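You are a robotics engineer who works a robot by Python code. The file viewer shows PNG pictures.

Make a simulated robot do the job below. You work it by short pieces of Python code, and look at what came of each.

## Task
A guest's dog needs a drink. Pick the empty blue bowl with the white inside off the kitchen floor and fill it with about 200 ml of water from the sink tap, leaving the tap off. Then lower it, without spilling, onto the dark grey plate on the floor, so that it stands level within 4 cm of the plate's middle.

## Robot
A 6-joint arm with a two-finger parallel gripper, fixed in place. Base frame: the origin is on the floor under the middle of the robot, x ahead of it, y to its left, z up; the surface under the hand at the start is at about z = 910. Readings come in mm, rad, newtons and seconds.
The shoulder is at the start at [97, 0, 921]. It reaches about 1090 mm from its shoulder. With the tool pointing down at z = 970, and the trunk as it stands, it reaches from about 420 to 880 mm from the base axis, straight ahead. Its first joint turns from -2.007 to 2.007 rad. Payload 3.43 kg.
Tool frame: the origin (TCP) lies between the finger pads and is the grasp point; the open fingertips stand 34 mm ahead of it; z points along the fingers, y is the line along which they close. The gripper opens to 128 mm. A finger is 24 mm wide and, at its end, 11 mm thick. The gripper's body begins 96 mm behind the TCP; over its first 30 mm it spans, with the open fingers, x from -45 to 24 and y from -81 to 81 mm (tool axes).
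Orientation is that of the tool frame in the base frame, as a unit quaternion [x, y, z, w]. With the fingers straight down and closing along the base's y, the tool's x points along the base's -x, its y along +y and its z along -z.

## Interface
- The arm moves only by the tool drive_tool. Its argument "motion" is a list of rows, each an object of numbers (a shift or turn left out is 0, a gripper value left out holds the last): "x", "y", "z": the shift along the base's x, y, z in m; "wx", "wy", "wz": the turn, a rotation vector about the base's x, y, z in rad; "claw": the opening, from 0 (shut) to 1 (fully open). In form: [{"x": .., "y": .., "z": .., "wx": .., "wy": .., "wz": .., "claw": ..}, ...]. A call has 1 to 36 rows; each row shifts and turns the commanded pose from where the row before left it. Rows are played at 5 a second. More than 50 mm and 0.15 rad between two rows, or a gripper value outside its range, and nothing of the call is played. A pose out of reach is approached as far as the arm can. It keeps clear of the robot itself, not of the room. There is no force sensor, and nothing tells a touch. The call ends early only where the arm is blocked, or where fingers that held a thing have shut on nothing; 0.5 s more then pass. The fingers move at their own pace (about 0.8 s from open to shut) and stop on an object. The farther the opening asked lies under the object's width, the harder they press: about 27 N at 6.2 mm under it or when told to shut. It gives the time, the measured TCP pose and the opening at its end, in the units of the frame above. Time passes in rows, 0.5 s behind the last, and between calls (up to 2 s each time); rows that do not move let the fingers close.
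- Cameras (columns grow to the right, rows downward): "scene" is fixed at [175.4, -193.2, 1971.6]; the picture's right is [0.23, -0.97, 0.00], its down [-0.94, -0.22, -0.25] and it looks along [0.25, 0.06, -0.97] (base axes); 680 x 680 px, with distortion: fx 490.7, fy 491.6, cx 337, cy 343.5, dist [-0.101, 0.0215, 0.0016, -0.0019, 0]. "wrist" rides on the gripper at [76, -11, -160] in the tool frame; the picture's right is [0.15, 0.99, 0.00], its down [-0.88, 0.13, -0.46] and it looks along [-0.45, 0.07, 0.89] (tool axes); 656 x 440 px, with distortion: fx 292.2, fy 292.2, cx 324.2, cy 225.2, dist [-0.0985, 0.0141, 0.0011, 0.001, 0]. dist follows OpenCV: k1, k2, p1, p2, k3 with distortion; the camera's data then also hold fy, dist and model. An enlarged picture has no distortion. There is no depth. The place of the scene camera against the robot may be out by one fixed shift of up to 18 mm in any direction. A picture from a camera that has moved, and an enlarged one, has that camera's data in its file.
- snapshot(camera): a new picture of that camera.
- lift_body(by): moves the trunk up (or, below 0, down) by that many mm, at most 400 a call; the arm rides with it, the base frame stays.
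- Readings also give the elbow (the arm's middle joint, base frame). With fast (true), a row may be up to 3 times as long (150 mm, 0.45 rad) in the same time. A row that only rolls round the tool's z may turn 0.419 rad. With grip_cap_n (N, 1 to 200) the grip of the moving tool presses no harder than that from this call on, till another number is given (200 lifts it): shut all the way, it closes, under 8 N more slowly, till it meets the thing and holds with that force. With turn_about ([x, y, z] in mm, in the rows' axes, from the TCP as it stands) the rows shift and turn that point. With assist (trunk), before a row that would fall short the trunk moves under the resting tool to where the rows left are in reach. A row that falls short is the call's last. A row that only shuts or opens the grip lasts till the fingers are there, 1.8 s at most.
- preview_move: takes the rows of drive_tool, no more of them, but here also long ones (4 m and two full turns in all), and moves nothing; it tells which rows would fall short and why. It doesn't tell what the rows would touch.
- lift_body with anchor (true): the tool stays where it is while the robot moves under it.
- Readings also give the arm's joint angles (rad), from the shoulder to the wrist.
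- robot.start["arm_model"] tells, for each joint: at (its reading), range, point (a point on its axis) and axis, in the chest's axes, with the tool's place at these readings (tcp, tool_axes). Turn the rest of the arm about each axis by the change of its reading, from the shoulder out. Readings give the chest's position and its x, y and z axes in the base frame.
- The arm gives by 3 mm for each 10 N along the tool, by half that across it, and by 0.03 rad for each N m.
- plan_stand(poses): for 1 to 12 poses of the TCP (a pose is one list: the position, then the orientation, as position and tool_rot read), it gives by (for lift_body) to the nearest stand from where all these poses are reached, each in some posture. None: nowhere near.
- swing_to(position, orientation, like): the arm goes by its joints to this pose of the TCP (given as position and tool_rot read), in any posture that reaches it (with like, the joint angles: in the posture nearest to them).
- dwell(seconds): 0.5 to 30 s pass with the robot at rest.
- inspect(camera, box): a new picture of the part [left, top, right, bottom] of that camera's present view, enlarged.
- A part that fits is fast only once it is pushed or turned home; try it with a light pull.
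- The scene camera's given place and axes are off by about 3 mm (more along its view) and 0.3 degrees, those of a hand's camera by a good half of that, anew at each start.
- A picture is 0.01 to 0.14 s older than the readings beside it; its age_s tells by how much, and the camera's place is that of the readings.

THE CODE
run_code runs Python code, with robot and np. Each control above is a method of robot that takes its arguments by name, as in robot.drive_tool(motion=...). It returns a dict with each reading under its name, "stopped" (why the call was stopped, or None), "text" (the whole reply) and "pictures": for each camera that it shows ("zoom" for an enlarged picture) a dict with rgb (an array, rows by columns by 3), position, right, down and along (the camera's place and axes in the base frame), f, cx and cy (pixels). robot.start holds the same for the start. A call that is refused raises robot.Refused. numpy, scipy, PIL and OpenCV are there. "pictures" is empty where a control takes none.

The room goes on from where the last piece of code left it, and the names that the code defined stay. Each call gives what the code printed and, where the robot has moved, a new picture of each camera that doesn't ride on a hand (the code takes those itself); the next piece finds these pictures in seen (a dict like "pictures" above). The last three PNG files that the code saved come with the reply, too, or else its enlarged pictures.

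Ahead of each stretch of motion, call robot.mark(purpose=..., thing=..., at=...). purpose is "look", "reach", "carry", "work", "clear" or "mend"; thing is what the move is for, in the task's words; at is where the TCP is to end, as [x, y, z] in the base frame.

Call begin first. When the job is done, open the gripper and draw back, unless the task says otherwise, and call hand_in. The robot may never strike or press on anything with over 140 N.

Request:
begin()

```text
The code runs in /workdir/runs/start0.
t: 0.0
position: [557.4, 104.2, 1199.1]
tool_rot: [0.0, 1.0, 0.0, 0.001]
gripper_width: 127.9
joint angles: [-0.223, 0.061, 0.0, 1.335, 0.0, 1.745, 0.225]
elbow: [161.6, 16.1, 1335.4]
trunk travel left (down, up): [-436.0, 354.0]
chest position: [96.0, 0.1, 921.5]
chest axes: [[1.0, -0.0004, 0.0], [0.0004, 1.0, 0.0], [0.0, 0.0, 1.0]]
at 0 s; pictures: scene
```

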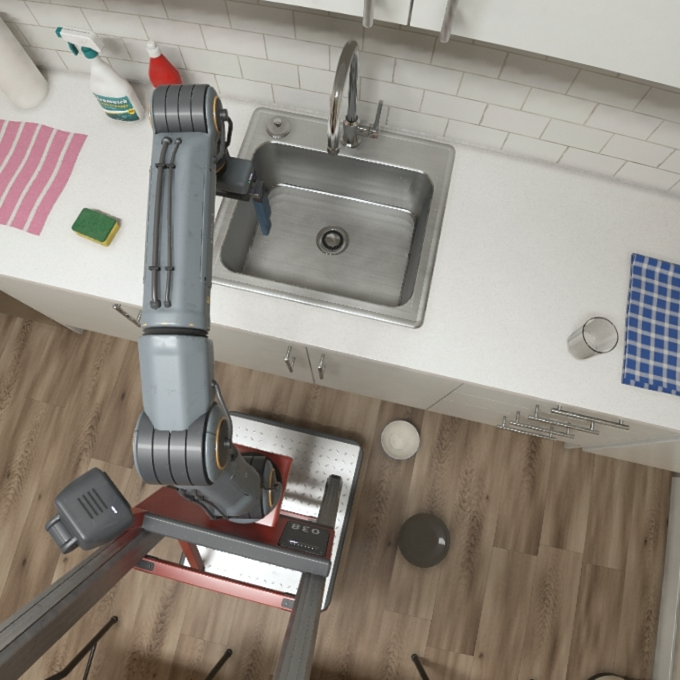

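```python
import json
s=robot.start
print({k:v for k,v in s.items() if k not in('pictures',)})
from PIL import Image
def save(p,n): Image.fromarray(p['rgb']).save(n)
def info(p): return {k:v for k,v in p.items() if k!='rgb'}
print(info(s['pictures']['scene']))
a=robot.inspect(camera='scene',box=[340,390,500,590]);save(a['pictures']['zoom'],'a.png');print(info(a['pictures']['zoom']))
b=robot.inspect(camera='scene',box=[260,20,440,200]);save(b['pictures']['zoom'],'b.png')
c=robot.snapshot(camera='wrist');save(c['pictures']['wrist'],'c.png');print(info(c['pictures']['wrist']))
```

```text
{'stopped': None, 'text': 't: 0.0\nposition: [557.4, 104.2, 1199.1]\ntool_rot: [0.0, 1.0, 0.0, 0.001]\ngripper_width: 127.9\njoint angles: [-0.223, 0.061, 0.0, 1.335, 0.0, 1.745, 0.225]\nelbow: [161.6, 16.1, 1335.4]\ntrunk travel left (down, up): [-436.0, 354.0]\nchest position: [96.0, 0.1, 921.5]\nchest axes: [[1.0, -0.0004, 0.0], [0.0004, 1.0, 0.0], [0.0, 0.0, 1.0]]', 't': 0.0, 'position': [557.4, 104.2, 1199.1], 'tool_rot': [0.0, 1.0, 0.0, 0.001], 'gripper_width': 127.9, 'joint angles': [-0.223, 0.061, 0.0, 1.335, 0.0, 1.745, 0.225], 'elbow': [161.6, 16.1, 1335.4], 'trunk travel left (down, up)': [-436.0, 354.0], 'chest position': [96.0, 0.1, 921.5], 'chest axes': [[1.0, -0.0004, 0.0], [0.0004, 1.0, 0.0], [0.0, 0.0, 1.0]], 'arm_model': {'at': [-0.2241, 0.06109, 0.0, 1.33553, 0.0, 1.74498, 0.22462], 'range': [[-1.95477, 1.95477], [-0.31416, 2.70526], [0.0, 0.0], [0.03491, 2.56563], [-2.86234, 2.86234], [-2.00713, 2.00713], [-3.00197, 3.00197]], 'point': [[0.0, 0.0, -99.9], [0.0, 0.0, 0.1], [7.5, 1.7, 125.9], [64.9, 14.8, 416.8], [187.0, 42.6, 480.5], [461.3, 105.1, 530.0], [461.3, 105.1, 460.0]], 'axis': [[0.0, 0.0, -1.0], [-0.2222, 0.975, 0.0], [0.0, 0.0, 0.0], [-0.2222, 0.975, 0.0], [0.9602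, 0.2189, 0.1733], [-0.2222, 0.975, 0.0], [0.0, 0.0, -1.0]], 'slides': [False, False, False, False, False, False, False], 'tcp': [461.3, 105.1, 279.0], 'tool_axes': [[-1.0, 0.0005, 0.0], [0.0005, 1.0, 0.0], [0.0, 0.0, -1.0]]}}
{'position': array([ 175.4, -193.2, 1971.6]), 'right': array([ 0.2289, -0.9734,  0.    ]), 'down': array([-0.9414, -0.2214, -0.2544]), 'along': array([ 0.2477,  0.0582, -0.9671]), 'f': 490.7, 'cx': 337.0, 'cy': 343.5, 'fy': 491.6, 'dist': array([-0.101 ,  0.0215,  0.0016, -0.0019,  0.    ]), 'model': 'radial', 'age_s': 0.111}
{'position': array([ 175.4, -193.2, 1971.6]), 'right': array([ 0.2289, -0.9734,  0.    ]), 'down': array([-0.9414, -0.2214, -0.2544]), 'along': array([ 0.2477,  0.0582, -0.9671]), 'f': 1601.0, 'cx': 58.7, 'cy': -151.6, 'age_s': 0.111}
{'position': array([ 481.5,   94.9, 1358.2]), 'right': array([-1.450e-01,  9.895e-01, -5.000e-04]), 'down': array([0.8804, 0.1292, 0.4563]), 'along': array([ 0.4516,  0.0657, -0.8898]), 'f': 292.2, 'cx': 324.2, 'cy': 225.2, 'fy': 292.2, 'dist': array([-0.0985,  0.0141,  0.0011,  0.001 ,  0.    ]), 'model': 'radial', 'age_s': 0.128}
at 0 s; pictures: a.png, b.png, c.png
```

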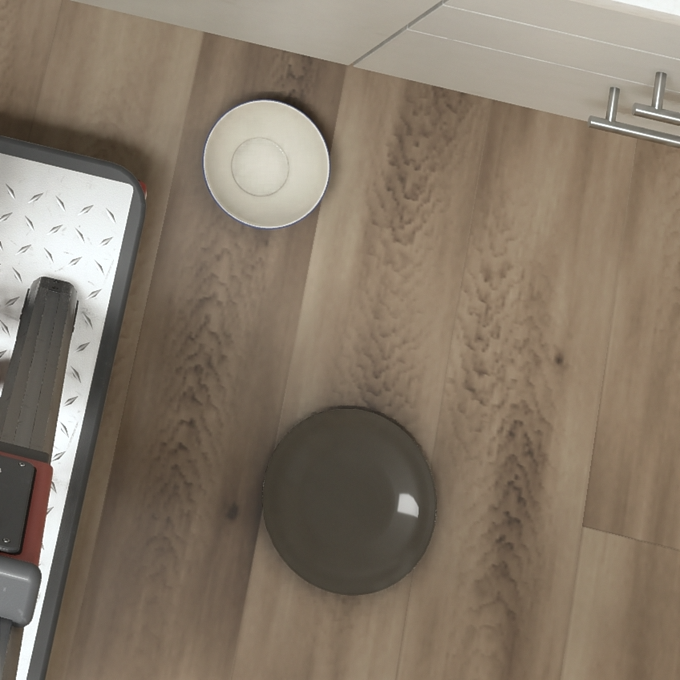

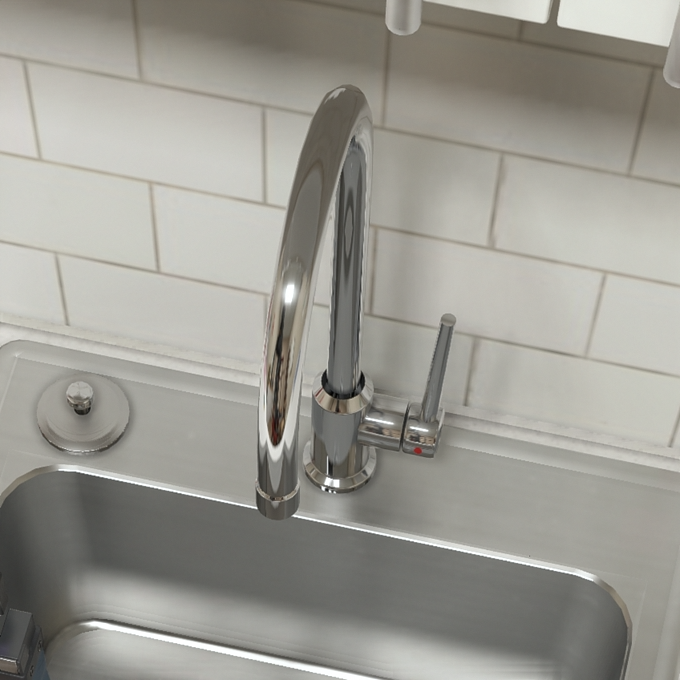

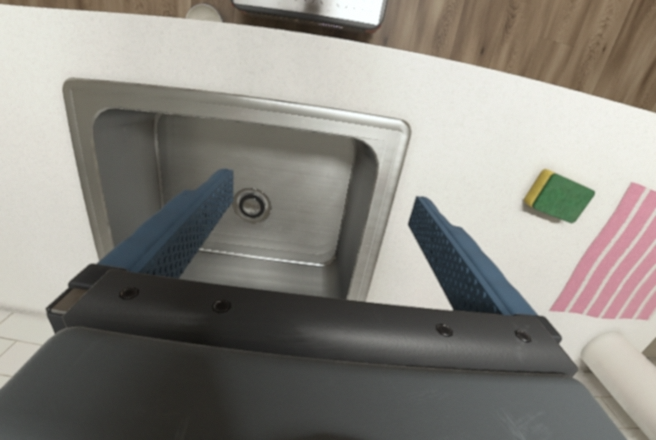

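```python
import cv2
from scipy.spatial.transform import Rotation as Rot
np.set_printoptions(precision=3,suppress=True)
def ray(p,u,v):
    if 'dist' in p:
        K=np.array([[p['f'],0,p['cx']],[0,p.get('fy',p['f']),p['cy']],[0,0,1.]])
        x,y=cv2.undistortPointsIter(np.array([[[u,v]]],float),K,np.array(p['dist'],float),None,None,(cv2.TERM_CRITERIA_COUNT|cv2.TERM_CRITERIA_EPS,100,1e-9))[0,0]
    else: x,y=(u-p['cx'])/p['f'],(v-p['cy'])/p['f']
    d=x*np.array(p['right'])+y*np.array(p['down'])+np.array(p['along'])
    return np.array(p['position'],float),d/np.linalg.norm(d)
def hit(p,u,v,z,ax=2):
    o,d=ray(p,u,v); return o+d*(z-o[ax])/d[ax]
def proj(p,P):
    P=np.atleast_2d(np.array(P,float))-p['position']
    c=np.stack([P@p['right'],P@p['down'],P@p['along']],1)
    if 'dist' in p:
        K=np.array([[p['f'],0,p['cx']],[0,p.get('fy',p['f']),p['cy']],[0,0,1.]])
        return cv2.projectPoints(c,np.zeros(3),np.zeros(3),K,np.array(p['dist'],float))[0][:,0]
    return c[:,:2]/c[:,2:]*p['f']+[p['cx'],p['cy']]
def tri(obs):
    A=np.zeros((3,3));b=np.zeros(3);R=[]
    for p,u,v in obs:
        o,d=ray(p,u,v);M=np.eye(3)-np.outer(d,d);A+=M;b+=M@o;R.append((o,M))
    X=np.linalg.solve(A,b);return X,[round(float(np.linalg.norm(M@(X-o))),1) for o,M in R]
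def zoom(cam,box,n):
    p=robot.inspect(camera=cam,box=[int(x) for x in box])['pictures']['zoom'];save(p,n);return p
S0=s['pictures']['scene'];A=a['pictures']['zoom'];B=b['pictures']['zoom'];W0=c['pictures']['wrist']
for z in (0,50,70):
    print('bowl',z,hit(A,267,163,z),np.linalg.norm(hit(A,204,163,z)-hit(A,330,163,z)),'inner',hit(A,260,166,z))
print('plate',hit(A,349,500,15),np.linalg.norm(hit(A,262,500,15)-hit(A,436,500,15)))
print('sink corners')
print(tri([(S0,420,327),(W0,66,79)]),tri([(S0,333,239),(W0,252,204)]),tri([(S0,96,226),(W0,562,196)]))
for uv in [(420,327),(455,147),(256,107),(213,280),(400,306),(433,175),(262,142),(225,270),(500,388),(679,430),(0,273),(679,197)]:print(uv,hit(S0,*uv,910))
print('floor edge',hit(A,350,66,0),hit(A,350,66,100),hit(A,70,0,100))
for z in (0,100,200,300):print('base',z,hit(S0,362,444,z),hit(S0,328,610,z))
a2=zoom('scene',[370,410,430,470],'a.png')
b2=zoom('scene',[315,85,395,165],'b.png')
c2=zoom('scene',[200,90,470,340],'c.png')
```

```text
bowl 0 [ 354.697 -410.214    0.   ] 152.5518425107904 inner [ 349.256 -402.67     0.   ]
bowl 50 [ 350.15 -404.71   50.  ] 148.68311045279717 inner [ 344.847 -397.357   50.   ]
bowl 70 [ 348.331 -402.509   70.   ] 147.1356176295998 inner [ 343.084 -395.233   70.   ]
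plate [   3.723 -574.07    15.   ] 198.6074397866523
sink corners
(array([ 526.283, -303.001,  900.005]), [5.0, 5.0]) (array([781.001, -37.537, 720.579]), [6.5, 6.5]) (array([579.15 , 477.997, 965.474]), [1.5, 1.5])
(420, 327) [ 527.974 -303.572  910.   ]
(455, 147) [1024.662 -305.599  910.   ]
(256, 107) [1027.058  226.252  910.   ]
(213, 280) [530.159 187.295 910.   ]
(400, 306) [ 566.652 -249.485  910.   ]
(433, 175) [ 927.327 -264.095  910.   ]
(262, 142) [923.112 179.723 910.   ]
(225, 270) [560.585 167.072 910.   ]
(500, 388) [ 431.199 -503.926  910.   ]
(679, 430) [ 429.176 -926.554  910.   ]
(0, 273) [433.225 711.484 910.   ]
(679, 197) [1035.081 -905.873  910.   ]
floor edge [ 493.079 -486.478    0.   ] [ 476.966 -471.603  100.   ] [ 477.846 -135.863  100.   ]
base 0 [ 303.576 -264.968    0.   ] [-323.792 -277.359    0.   ]
base 100 [ 297.075 -261.328  100.   ] [-298.473 -273.09   100.   ]
base 200 [ 290.574 -257.688  200.   ] [-273.154 -268.822  200.   ]
base 300 [ 284.073 -254.048  300.   ] [-247.835 -264.553  300.   ]
at 0 s; pictures: a.png, b.png, c.png
```

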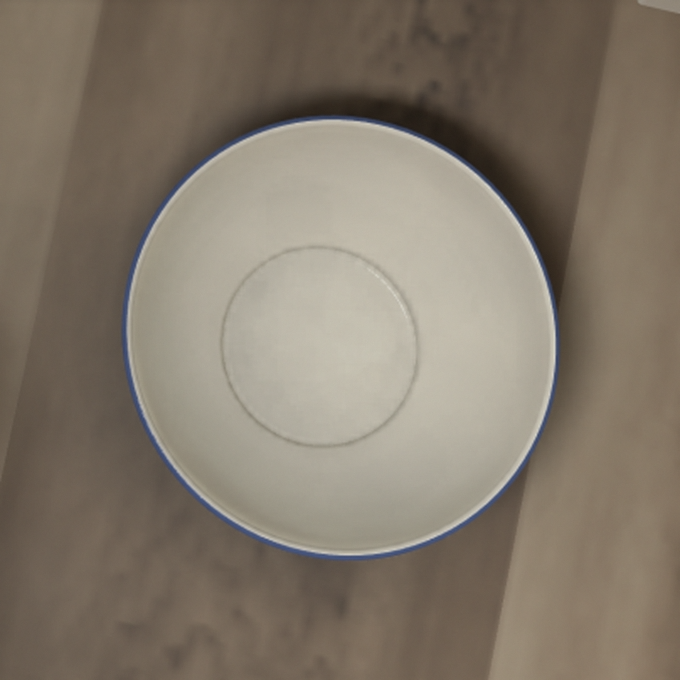

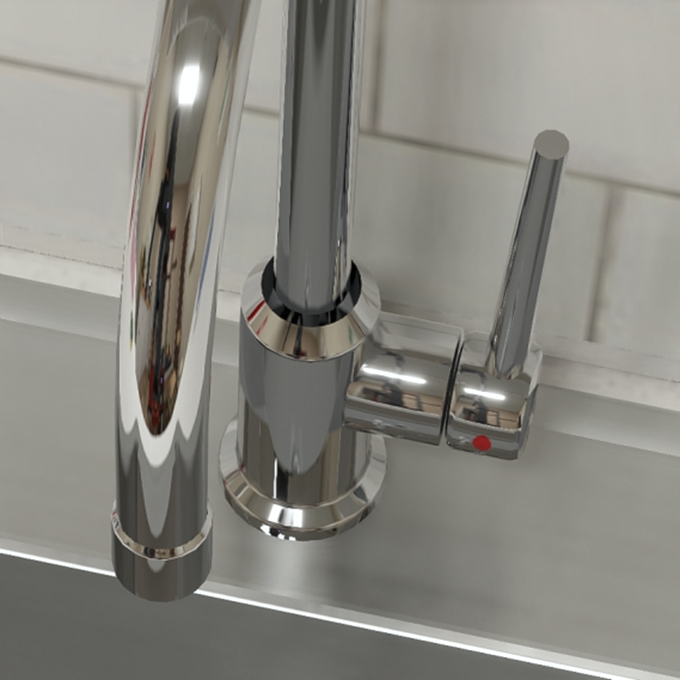

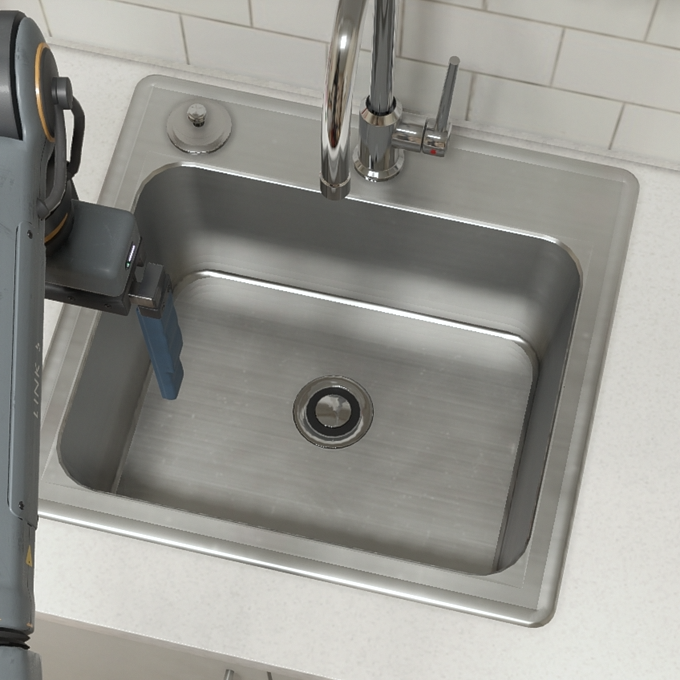

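```python
from scipy.optimize import least_squares
from scipy.ndimage import map_coordinates,gaussian_filter
def radial(img,c,r0,r1,fn,n=90):
    out=[]
    for t in np.linspace(0,2*np.pi,n,endpoint=False):
        r=np.arange(r0,r1,0.25);u=c[0]+r*np.cos(t);v=c[1]+r*np.sin(t)
        i=fn(map_coordinates(img,[v,u],order=1));out.append((u[i],v[i]))
    return np.array(out)
def fitc(P):
    r=least_squares(lambda x:np.hypot(P[:,0]-x[0],P[:,1]-x[1])-x[2],[*P[:,:2].mean(0),50],loss='soft_l1',f_scale=.3);return r.x,np.std(r.fun)
im=a2['rgb'].astype(float)
rim0=radial(gaussian_filter(im[...,2]-im[...,0],1),(340,337),200,235,np.argmax)
bot0=radial(gaussian_filter(im.mean(2),1),(320,346),90,108,np.argmin)
for z in (55,60,65,70,75,80):print('rim',z,fitc(np.array([hit(a2,*q,z) for q in rim0])))
for z in (4,8):print('bot',z,fitc(np.array([hit(a2,*q,z) for q in bot0])))
print('tap base',hit(b2,303,470,912),hit(b2,303,470,905))
for y in(-30,-40,-50):print('outlet',hit(b2,160,570,y,1),'top',hit(B,345,95,y,1))
print('lever top',hit(b2,551,144,975,0),'hub',hit(b2,495,395,975,0))
print('drain',hit(c2,333,411,720))
M=s['arm_model']
def fk(q,chest):
    T=np.eye(4);pts=[]
    for i in range(7):
        p=np.array(M['point'][i]);ax=np.array(M['axis'][i])
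        pts.append(T[:3,:3]@p+T[:3,3]+chest)
        if np.linalg.norm(ax)<.5:continue
        R=Rot.from_rotvec(ax/np.linalg.norm(ax)*(q[i]-M['at'][i])).as_matrix()
        D=np.eye(4);D[:3,:3]=R;D[:3,3]=p-R@p;T=T@D
    return T[:3,:3]@np.array(M['tcp'])+T[:3,3]+chest,T[:3,:3]@np.array(M['tool_axes']).T,np.array(pts)
R0=Rot.from_quat([0,1,0,0])
def RZ(d):return Rot.from_euler('z',d,degrees=True)
def RX(d):return Rot.from_euler('x',d,degrees=True)
def RY(d):return Rot.from_euler('y',d,degrees=True)
Rg=RX(15)*R0;print(Rg.as_matrix())
def pose(p,R):return [*map(float,p),*map(float,R.as_quat())]
for P in ([pose([349,-473,55],Rg)],[pose([349,-473,55],Rg),pose([780,-110,775],Rg),pose([970,-110,1040],RY(-55)*R0),pose([74,-574,65],RZ(90)*Rg)]):
    print(robot.plan_stand(poses=P)['text'])
print('finger tip in scene',proj(c2,[[557.4,104.2-64-5,1165.1]]))
d=zoom('scene',[180,380,480,680],'a.png')
e=zoom('wrist',[160,0,260,60],'b.png')
f=zoom('scene',[390,505,460,575],'c.png')
```

```text
rim 55 (array([ 348.941, -403.469,   74.539]), np.float64(0.18280520174903683))
rim 60 (array([ 348.488, -402.92 ,   74.344]), np.float64(0.18232770459581804))
rim 65 (array([ 348.036, -402.372,   74.15 ]), np.float64(0.181850212763683))
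rim 70 (array([ 347.583, -401.823,   73.955]), np.float64(0.18137272549577663))
rim 75 (array([ 347.13 , -401.274,   73.761]), np.float64(0.1808952430836991))
rim 80 (array([ 346.677, -400.726,   73.566]), np.float64(0.18041776607768217))
bot 4 (array([ 348.125, -402.529,   34.646]), np.float64(0.08020760129421182))
bot 8 (array([ 347.774, -402.104,   34.575]), np.float64(0.08004453428976853))
tap base [979.379 -41.007 912.   ] [984.69  -40.001 905.   ]
outlet [ 833.893  -30.    1051.101] top [1006.753  -30.    1189.922]
outlet [ 793.544  -40.    1107.505] top [ 955.812  -40.    1237.819]
outlet [ 753.195  -50.    1163.908] top [ 904.871  -50.    1285.716]
lever top [ 975.    -107.467 1072.765] hub [975.    -99.731 969.057]
drain [785.506 -37.026 720.   ]
[[-1.     0.     0.   ]
 [ 0.     0.966  0.259]
 [ 0.     0.259 -0.966]]
by: -300.0
by: -200.0
finger tip in scene [[162.805 388.409]]
at 0 s; pictures: scene, a.png, b.png, c.png
```

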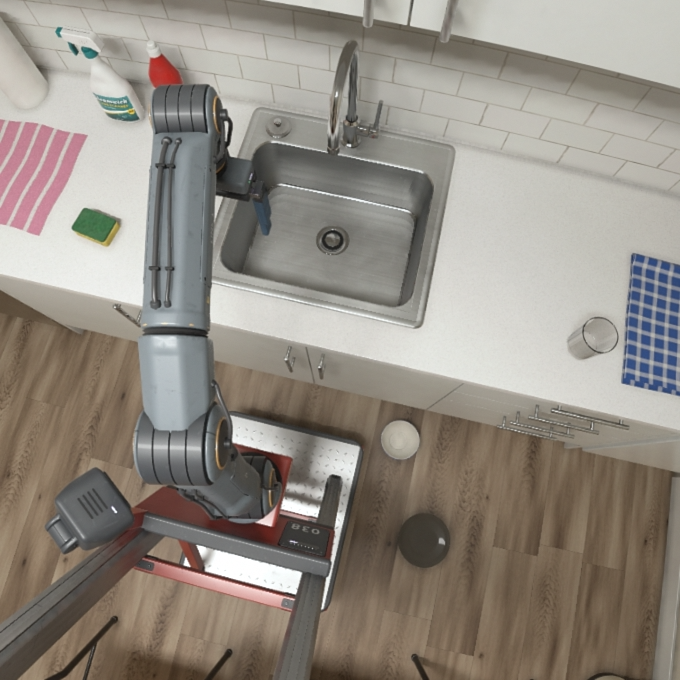

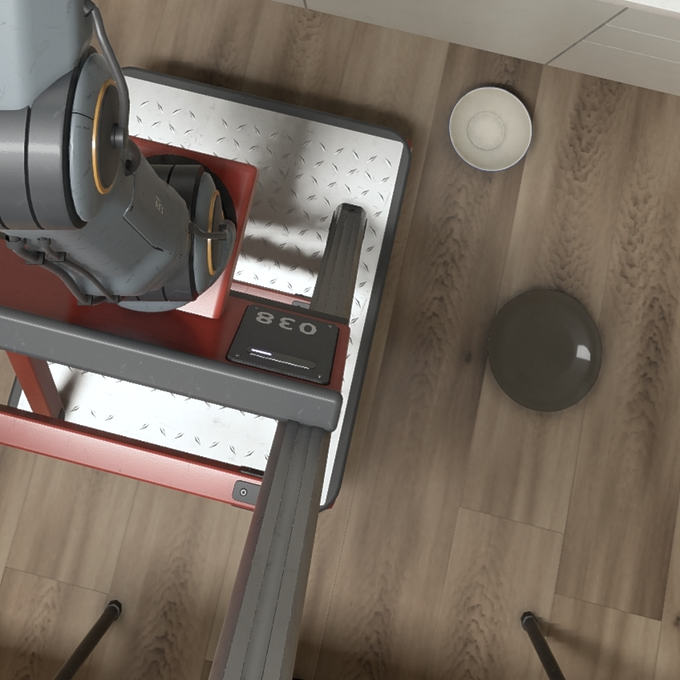

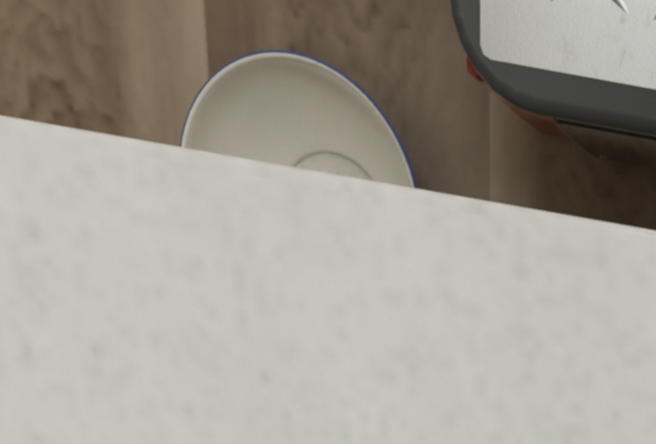

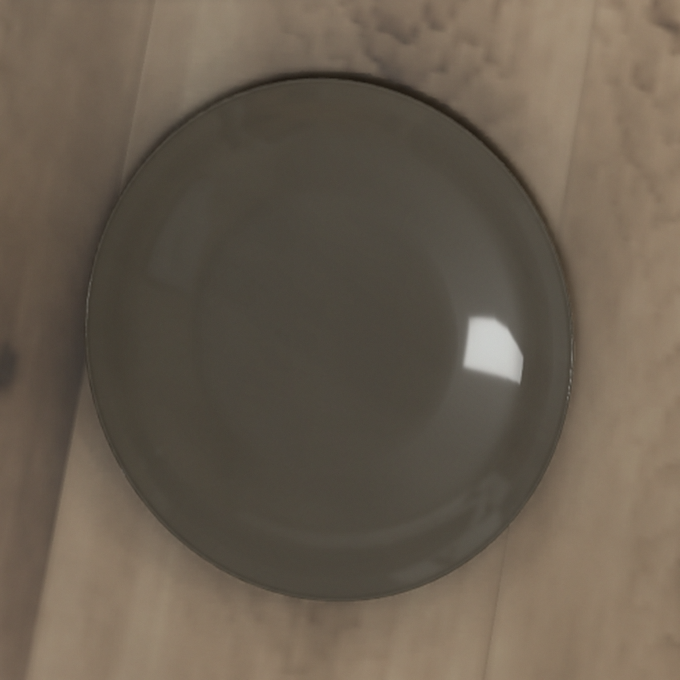

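```python
from scipy.interpolate import CubicSpline,PchipInterpolator
from scipy.spatial.transform import RotationSpline,Slerp
st=dict(s)
def cur():return np.array(st['position'],float),Rot.from_quat(st['tool_rot'])
cmd=[np.array(st['position'],float),Rot.from_quat(st['tool_rot']),1.0]
def plan(wps,v=42,w=0.11,ramp=3,claw=None,start=None,n=None):
    p0,r0,c0=start or cmd
    P=np.array([p0]+[x[0] for x in wps],float);Rs=Rot.concatenate([r0]+[x[1] for x in wps])
    seg=np.maximum(np.linalg.norm(np.diff(P,axis=0),axis=1)/v,(Rs[1:]*Rs[:-1].inv()).magnitude()/w)+1e-6
    u=np.r_[0,np.cumsum(seg)]
    fp=PchipInterpolator(u,P);frv=PchipInterpolator(u,(Rs*r0.inv()).as_rotvec())
    fr=lambda x:Rot.from_rotvec(frv(x))*r0
    uu=np.linspace(0,u[-1],600);PP=fp(uu);RR=fr(uu)
    ss=np.r_[0,np.cumsum(np.maximum(np.linalg.norm(np.diff(PP,axis=0),axis=1)/v,(RR[1:]*RR[:-1].inv()).magnitude()/w)+1e-9)]
    N=n or 1
    while True:
        k=np.arange(N)+.5;x=np.clip(np.minimum(k,N-k)/max(ramp,1e-6),0,1);vel=np.sin(x*np.pi/2)**2 if ramp>3 else x
        if n or vel.sum()>=ss[-1]:break
        N+=1
    sk=np.r_[0,np.cumsum(vel)]/vel.sum()*ss[-1];uk=np.interp(sk,ss,uu)
    Pk=fp(uk);Rk=fr(uk);rows=[]
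    for i in range(N):
        d=(Pk[i+1]-Pk[i])/1000;r=(Rk[i+1]*Rk[i].inv()).as_rotvec()
        row=dict(zip(('x','y','z','wx','wy','wz'),map(float,[*d,*r])))
        if claw is not None:row['claw']=float(c0+(claw-c0)*min(1,(i+1)/max(1,N*.5)))
        rows.append(row)
    return dict(rows=rows,P=Pk,R=Rk,claw=c0 if claw is None else claw)
def show(r):print({k:r.get(k) for k in('t','stopped','position','tool_rot','gripper_width','joint angles','elbow','chest position')})
def run(pl,**kw):
    r=robot.drive_tool(motion=pl['rows'],**kw);st.update(r);show(r)
    if r['stopped']:cmd[0],cmd[1]=cur();print(r['text'])
    else:cmd[0],cmd[1]=pl['P'][-1].copy(),pl['R'][-1]
    cmd[2]=pl['claw'];p,R=cur();print('err',p-pl['P'][-1],(R*pl['R'][-1].inv()).as_rotvec());return r
idx=[0,1,3,4,5,6]
def ik(p,R,q0,chest):
    def f(x):
        q=np.zeros(7);q[idx]=x;t,Rm,_=fk(q,chest);return np.r_[t-p,200*(Rot.from_matrix(Rm)*R.inv()).as_rotvec()]
    r=least_squares(f,np.array(q0)[idx]);q=np.zeros(7);q[idx]=r.x;return q,np.linalg.norm(r.fun)
def check(pl,step=3,q=None,chest=None):
    q=st['joint angles'] if q is None else q;ch=np.array(st['chest position'] if chest is None else chest)
    for i in range(len(pl['P'])):
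        q,e=ik(pl['P'][i],pl['R'][i],q,ch)
        if i%step==0 or i==len(pl['P'])-1:
            pts=fk(q,ch)[2];print(i,pl['P'][i].round(),q[idx].round(2),'elb',pts[3].round(),'wr',pts[5].round(),round(e,1))
    return q
def Rgrip(az,tilt):return RZ(az-270)*RX(tilt)*R0   # hand on the rim at azimuth az from the bowl's middle, leaning outward
def U(az):return np.array([np.cos(np.radians(az)),np.sin(np.radians(az)),0])
bc=np.array([348,-402,0.]);AZ=215
p1=bc+U(AZ)*185+[0,0,155]
pl=plan([([500,-240,1150],RZ(-25)*R0),([270,-480,960],Rgrip(AZ+5,5)),([205,-508,600],Rgrip(AZ,12)),(p1,Rgrip(AZ,18))],v=48,claw=0.4)
print(len(pl['rows']));q=check(pl)
print(robot.preview_move(motion=pl['rows'][:36])['text'])
p2=plan([([270,-480,960],Rgrip(AZ+5,5)),(p1,Rgrip(AZ,18)),(bc+U(AZ)*70+[0,0,55],Rgrip(AZ,18))],v=150,w=.4)
print(robot.preview_move(motion=p2['rows'])['text']);check(p2,50)
p3=plan([([270,-480,960],Rgrip(AZ+5,5)),([0,-540,400],Rgrip(150,18)),(np.array([4,-574,0])+U(150)*70+[0,0,60],Rgrip(150,18))],v=150,w=.4)
print(robot.preview_move(motion=p3['rows'])['text']);check(p3,50)
```

```text
36
0 [ 557.  104. 1199.] [-0.22  0.06  1.34 -0.    1.74  0.22] elb [ 160.   15. 1338.] wr [ 557.  104. 1450.] 0.0
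3 [ 555.   33. 1197.] [-0.07  0.03  1.39 -0.    1.73  0.15] elb [ 148.    4. 1340.] wr [ 555.   33. 1448.] 0.0
6 [ 536. -106. 1180.] [ 0.24 -0.    1.46 -0.    1.69  0.01] elb [ 135.   -9. 1342.] wr [ 536. -106. 1431.] 0.0
9 [ 500. -240. 1150.] [ 0.54  0.03  1.5   0.    1.62 -0.1 ] elb [ 141.  -27. 1340.] wr [ 500. -240. 1401.] 0.0
12 [ 426. -351. 1102.] [ 0.83  0.05  1.59  0.02  1.51 -0.21] elb [ 137.  -44. 1339.] wr [ 423. -354. 1353.] 0.0
15 [ 333. -436. 1037.] [ 1.1   0.09  1.69  0.05  1.37 -0.33] elb [ 133.  -71. 1336.] wr [ 324. -445. 1287.] 0.0
18 [ 259. -485.  930.] [ 1.29  0.2   1.81  0.1   1.16 -0.44] elb [ 130. -120. 1325.] wr [ 240. -501. 1180.] 0.0
21 [ 226. -500.  793.] [ 1.38  0.38  1.93  0.17  0.9  -0.56] elb [ 133. -192. 1296.] wr [ 196. -523. 1041.] 0.0
24 [ 208. -507.  652.] [ 1.44  0.64  1.95  0.28  0.67 -0.71] elb [ 134. -281. 1234.] wr [ 169. -535.  899.] 0.0
27 [ 202. -508.  510.] [ 1.46  0.94  1.85  0.44  0.5  -0.9 ] elb [ 135. -361. 1136.] wr [ 154. -541.  754.] 0.0
30 [ 199. -508.  368.] [ 1.48  1.26  1.65  0.58  0.43 -1.08] elb [ 132. -411. 1010.] wr [ 144. -546.  610.] 0.0
33 [ 197. -508.  226.] [ 1.5   1.61  1.31  0.61  0.46 -1.12] elb [ 126. -417.  866.] wr [ 136. -551.  466.] 0.0
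36 [ 196. -508.  155.] [ 1.5   1.8   1.07  0.57  0.51 -1.07] elb [ 123. -399.  787.] wr [ 133. -553.  394.] 0.0
every row is in reach
every row is in reach
0 [ 557.  104. 1199.] [-0.22  0.06  1.34 -0.    1.74  0.22] elb [ 160.   15. 1338.] wr [ 557.  104. 1450.] 0.0
15 [ 291. -442.   55.] [ 1.31  2.06  0.8   0.68  0.48 -0.99] elb [ 187. -338.  687.] wr [ 227. -487.  294.] 0.0
would fall short: row 12, 13, 14, 15 (row 12: the arm would meet the robot's body; short by 69.0 mm and 0.0 rad; no clear posture reaches the last pose from here; with assist the robot looks for a place from which the rows are in reach)
0 [ 557.  104. 1199.] [-0.22  0.06  1.34 -0.    1.74  0.22] elb [ 160.   15. 1338.] wr [ 557.  104. 1450.] 0.0
15 [ -57. -539.   60.] [ 1.98  2.13  0.58  0.7   0.5  -0.52] elb [ -38. -305.  663.] wr [-124. -500.  299.] 0.0
at 0 s; pictures: scene
```

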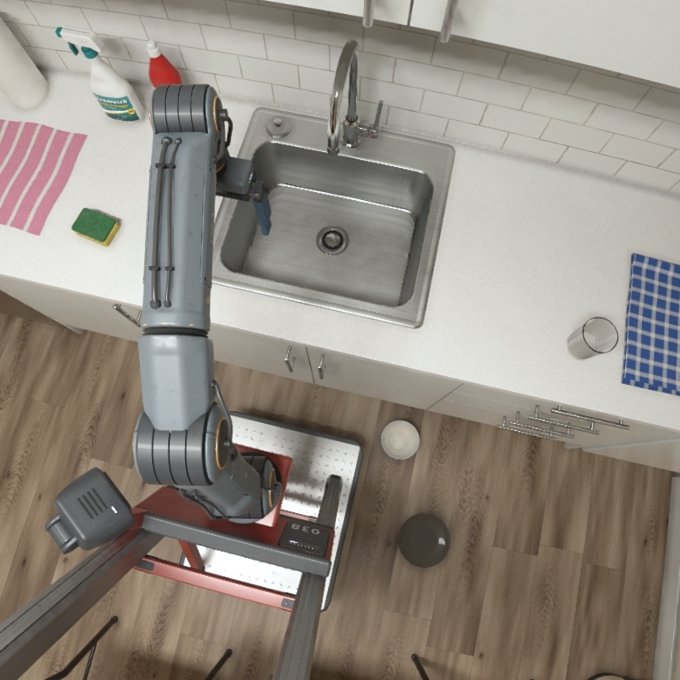

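```python
for az in (100,80,60,45,20,0):
    p3=plan([([270,-480,960],Rgrip(150,15)),([90,-540,500],Rgrip(max(az,95),18))],v=150,w=.4)
    p4=plan([(np.array([4,-574,0])+U(az)*70+[0,0,200],Rgrip(az,18)),(np.array([4,-574,0])+U(az)*70+[0,0,55],Rgrip(az,18))],v=150,w=.4,start=[p3['P'][-1],p3['R'][-1],1])
    print(az,robot.preview_move(motion=p3['rows']+p4['rows'])['text'])
    print(ik(p4['P'][-1],p4['R'][-1],[1.6,2,0,.7,0,.5,-1.5],np.array(st['chest position'])))
```

```text
100 would fall short: row 16, 17, 18, 19 (row 16: the arm would meet the robot's body; short by 35.0 mm and 0.0 rad; no clear posture reaches the last pose from here; with assist the robot looks for a place from which the rows are in reach)
(array([ 1.839,  2.004,  0.   ,  1.042,  2.528,  0.232, -1.393]), np.float64(4.5112387883718743e-13))
80 would fall short: row 14, 15, 16, 17, 18, 19 (row 14: joint 4 at its end (1 is at the shoulder); short by 21.0 mm and 0.052 rad; the last pose is in reach with the trunk moved by -300.0 mm; with assist the robot looks for a place from which the rows are in reach)
(array([ 1.724,  1.998,  0.   ,  1.077, -3.115,  0.248, -1.577]), np.float64(1.5771316341474743e-13))
60 would fall short: row 14, 15, 16, 17, 18, 19 (row 14: joint 4 at its end (1 is at the shoulder); short by 42.0 mm and 0.14 rad; another posture of the arm reaches the last pose; with assist the robot looks for a place from which the rows are in reach)
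(array([ 1.612,  2.006,  0.   ,  1.035, -2.459,  0.23 , -1.778]), np.float64(2.280392804799385e-11))
45 would fall short: row 14, 15, 16, 17, 18, 19 (row 14: joint 4 at its end (1 is at the shoulder); short by 37.0 mm and 0.192 rad; another posture of the arm reaches the last pose; with assist the robot looks for a place from which the rows are in reach)
(array([ 1.545,  2.023,  0.   ,  0.952, -1.799,  0.232, -2.121]), np.float64(4.3601514929168785e-13))
20 would fall short: row 14, 15, 16, 17, 18, 19, 20 (row 14: joint 4 at its end (1 is at the shoulder); short by 16.0 mm and 0.192 rad; the last pose is in reach with the trunk moved by -50.0 mm; with assist the robot looks for a place from which the rows are in reach)
(array([ 1.482,  2.103,  0.   ,  0.684, -0.862,  0.404, -2.595]), np.float64(1.8448341154912752e-12))
0 would fall short: row 14, 15, 16, 17, 18, 19, 20, 21 (row 14: joint 4 at its end (1 is at the shoulder); short by 5.0 mm and 0.157 rad; the last pose is in reach with the trunk moved by -100.0 mm; with assist the robot looks for a place from which the rows are in reach)
(array([ 1.477,  2.305,  0.   ,  0.195, -0.481,  0.71 , -2.672]), np.float64(6.3562599569603675))
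at 0 s; pictures: scene
```

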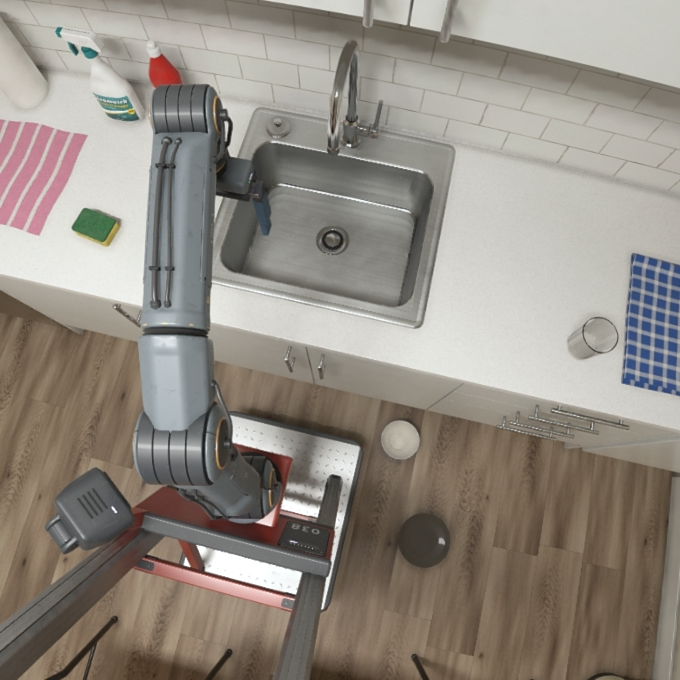

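```python
robot.mark(purpose='reach',thing='blue bowl',at=[291,-442,55])
run(pl)
W1=robot.snapshot(camera='wrist')['pictures']['wrist'];save(W1,'a.png')
u=proj(W1,bc+[0,0,40])[0];print(u)
Z1=zoom('wrist',[u[0]-110,max(0,u[1]-90),u[0]+110,max(0,u[1]-90)+180],'b.png')
```

```text
{'t': 7.7, 'stopped': None, 'position': [199.1, -507.0, 156.3], 'tool_rot': [0.456, 0.876, 0.139, 0.069], 'gripper_width': 51.5, 'joint angles': [1.499, 1.792, 0.0, 1.075, 0.562, 0.511, -1.063], 'elbow': [124.8, -400.3, 789.8], 'chest position': [96.0, 0.0, 921.5]}
err [2.643 1.112 1.3  ] [0.003 0.005 0.001]
[442.573 173.546]
at 8 s; pictures: scene, a.png, b.png
```

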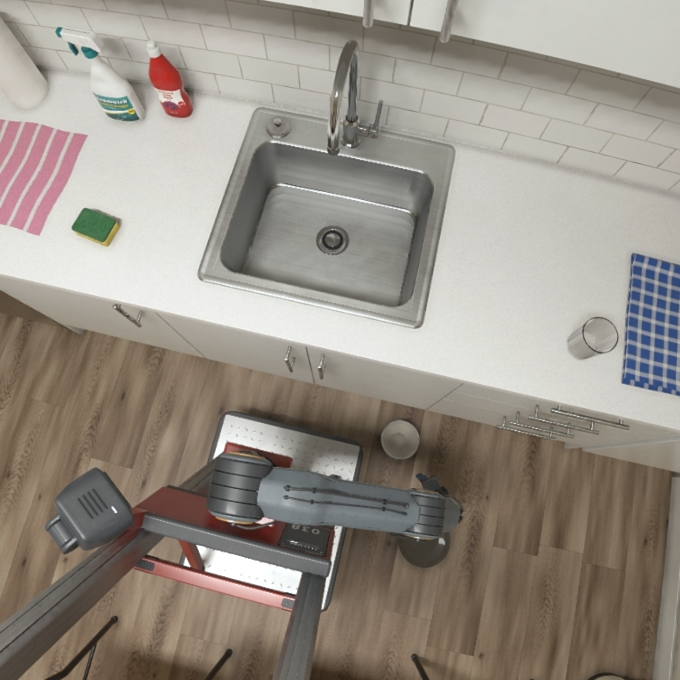

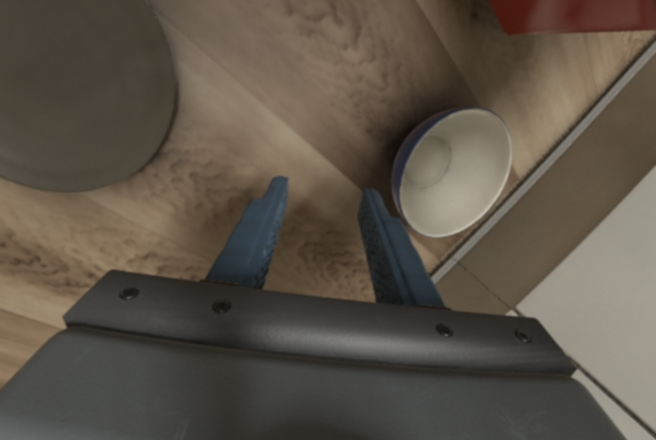

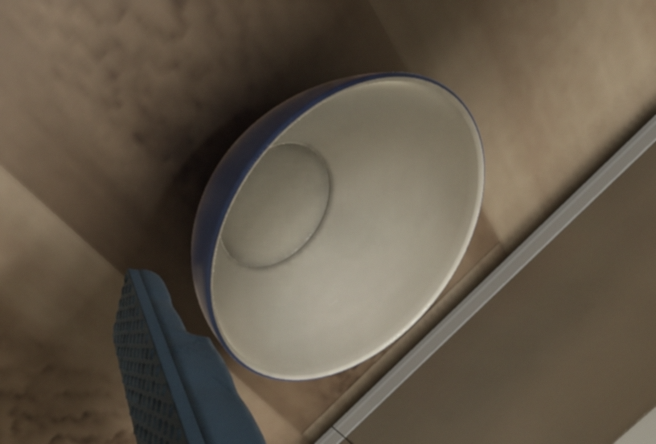

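```python
Z1=zoom('wrist',[380,100,530,245],'b.png');print(Z1['rgb'].shape,info(Z1))
Za=zoom('wrist',[375,100,485,175],'a.png');Zb=zoom('wrist',[375,165,485,240],'c.png')
def up(p,n,k=2,g=1):
    im=(255*(p['rgb']/255.)**g).astype(np.uint8);Image.fromarray(cv2.resize(im,None,fx=k,fy=k,interpolation=cv2.INTER_CUBIC)).save(n)
up(Z1,'b.png',2,.7);up(Za,'a.png',2,.6);up(Zb,'c.png',2,.6)
```

```text
(444, 656, 3) {'position': array([ 105.7, -479.3,  303.3]), 'right': array([0.687, 0.66 , 0.303]), 'down': array([ 0.495, -0.731,  0.47 ]), 'along': array([ 0.532, -0.173, -0.829]), 'f': 835.7, 'cx': -67.5, 'cy': 384.7, 'age_s': 0.114}
at 8 s; pictures: b.png, a.png, c.png
```

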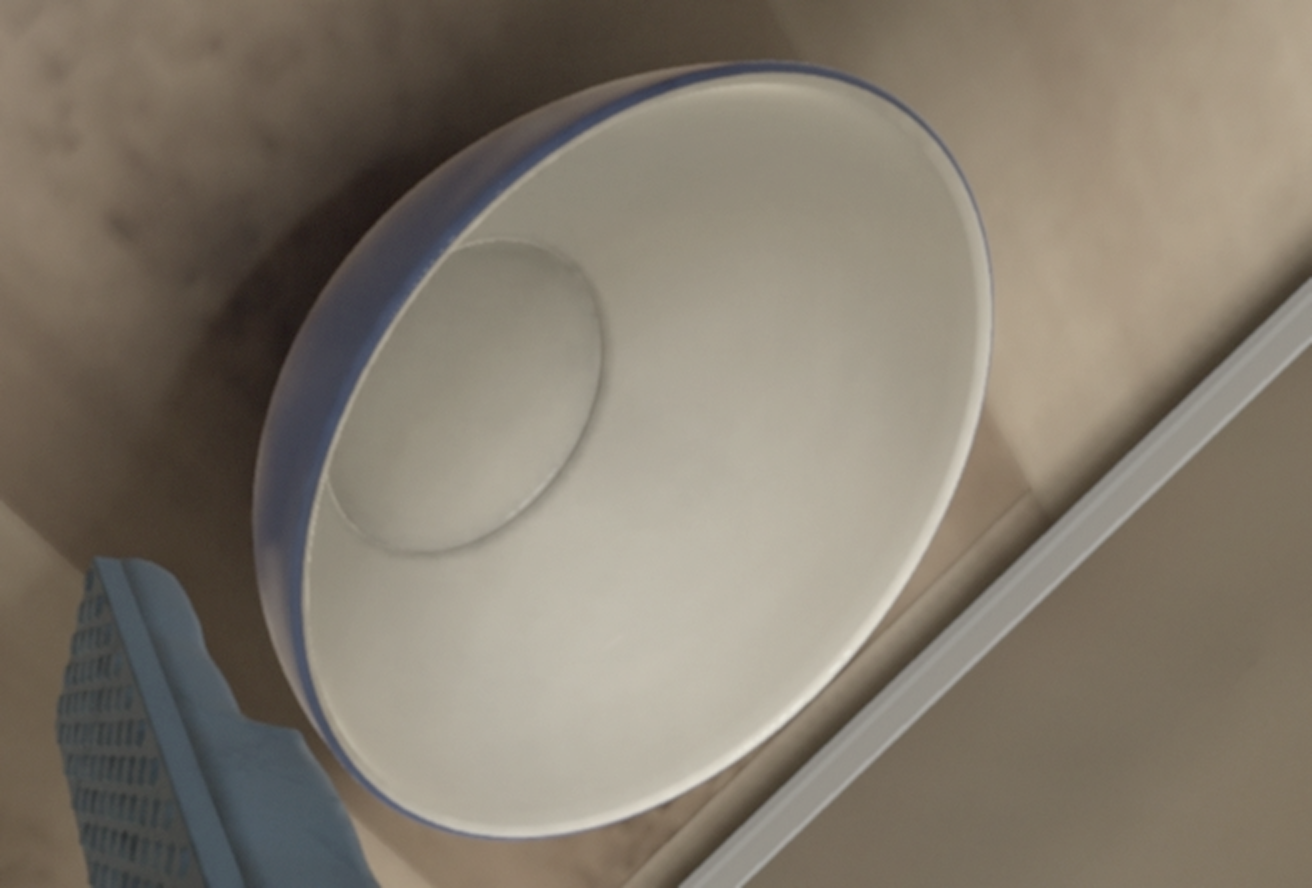

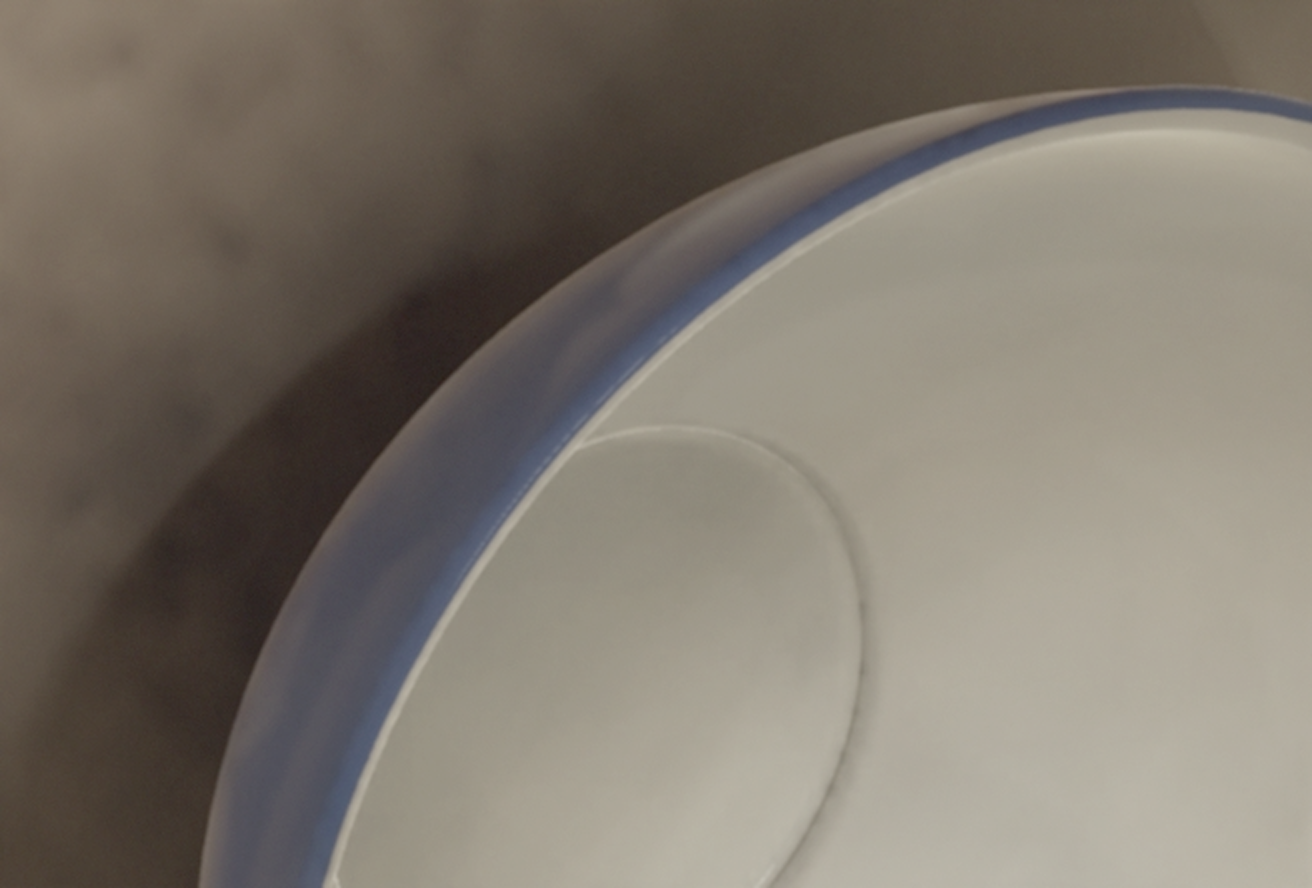

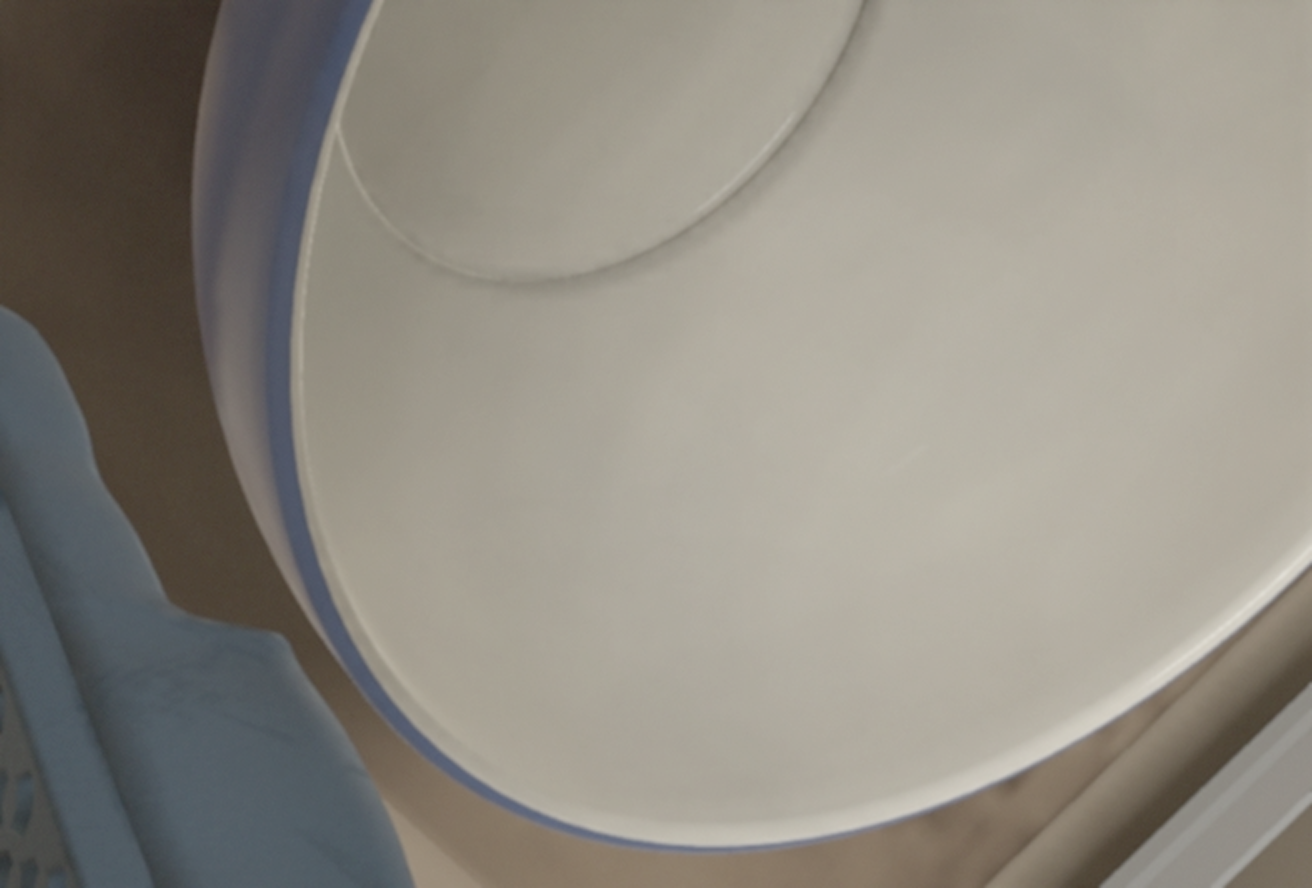

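```python
def h2(L):return (np.array(L,float)-.5)/2
# blue/white boundary on the rim, in the scene picture
g=gaussian_filter(im[...,0],.7)
rimb=radial(g,(340,337),205,228,lambda a:np.argmin(np.gradient(a)))
print('scene white edge',fitc(np.array([hit(a2,*q,68) for q in rimb])))
rimW=h2([(770,72),(700,81),(600,123),(500,195),(400,315),(350,400),(320,480),(304,600),(315,690),(350,760),(420,815),(520,836),(650,808),(800,710),(900,595),(970,440),(991,310),(975,215),(930,135),(860,88)])
botW=h2([(500,239),(560,253),(595,295),(604,350),(590,420),(550,484),(500,528),(430,553),(370,540),(338,505)])
for z in (60,64,68,72,76):print('rim',z,fitc(np.array([hit(Z1,*q,z) for q in rimW])))
for z in (0,4,8,12,16):print('bot',z,fitc(np.array([hit(Z1,*q,z) for q in botW])))
sil=[(Za,q) for q in h2([(1050,92),(950,108),(850,135),(750,174),(650,226),(550,292),(450,378),(370,468),(300,572),(250,677),(215,790),(201,880)])]+[(Zb,q) for q in h2([(217,5),(198,100),(192,200),(199,320),(220,430),(255,520),(300,605)])]
for z in (10,20,30):print('plate',z,fitc(np.array([hit(W1,*q,z) for q in [(150,2),(168,40),(177,90),(168,135),(140,170),(100,188),(60,192),(20,186),(1,179)]])),fitc(np.array([hit(f,*q,z) for q in [(325,77),(86,320),(335,600),(574,360),(500,155),(150,160),(160,525),(505,535)]])))
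```

```text
scene white edge (array([ 347.81 , -402.134,   73.329]), np.float64(0.18746294375149686))
rim 60 (array([ 353.441, -396.511,   75.408]), np.float64(0.32169212317141055))
rim 64 (array([ 349.368, -397.872,   74.168]), np.float64(0.31638672336714885))
rim 68 (array([ 345.296, -399.233,   72.929]), np.float64(0.3110815690764976))
rim 72 (array([ 341.223, -400.594,   71.689]), np.float64(0.3057766643308748))
rim 76 (array([ 337.15 , -401.955,   70.45 ]), np.float64(0.30047201358401004))
bot 0 (array([ 352.154, -396.432,   35.352]), np.float64(0.2219924328014727))
bot 4 (array([ 348.904, -397.525,   34.885]), np.float64(0.21904168685193623))
bot 8 (array([ 345.654, -398.618,   34.419]), np.float64(0.21609159980487486))
bot 12 (array([ 342.404, -399.711,   33.952]), np.float64(0.2131421974319149))
bot 16 (array([ 339.155, -400.805,   33.485]), np.float64(0.21019349956031658))
plate 10 (array([   0.669, -574.292,  102.902]), np.float64(0.7488715453728224)) (array([   3.29 , -576.421,  100.286]), np.float64(0.9699704394100908))
plate 20 (array([   4.247, -571.05 ,   99.392]), np.float64(0.7227539201410643)) (array([   4.167, -574.466,   99.774]), np.float64(0.9649985883275418))
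plate 30 (array([   7.825, -567.808,   95.882]), np.float64(0.6966322765198301)) (array([   5.045, -572.512,   99.263]), np.float64(0.9600264433107327))
at 8 s; pictures: none, as the robot has not moved
```

```python
bc=np.array([346.6,-398.8,0]);
zs=np.arange(66,0,-4.)
T=np.array([[np.linalg.norm((hit(p,*q,z)-bc)[:2]) for z in zs] for p,q in sil])
for j,z in enumerate(zs):print(z,T[:7,j].min().round(1),T[:7,j].argmin(),T[7:,j].min().round(1),T[7:,j].argmin()+7)
Zf=zoom('wrist',[200,160,460,320],'a.png');up(Zf,'a.png',2,.6)
```

```text
66.0 75.8 0 76.6 18
62.0 74.7 0 75.4 18
58.0 73.8 0 74.3 18
54.0 73.1 1 73.4 18
50.0 72.0 1 72.4 17
46.0 70.7 2 71.2 17
42.0 69.0 3 69.5 15
38.0 67.1 4 67.6 15
34.0 65.0 5 65.2 11
30.0 62.7 6 62.8 7
26.0 60.2 6 60.1 7
22.0 57.7 6 57.4 8
18.0 55.3 6 54.6 8
14.0 52.9 6 51.8 8
10.0 50.6 6 49.0 8
6.0 48.3 6 46.2 8
2.0 46.1 6 43.4 8
at 8 s; pictures: a.png
```

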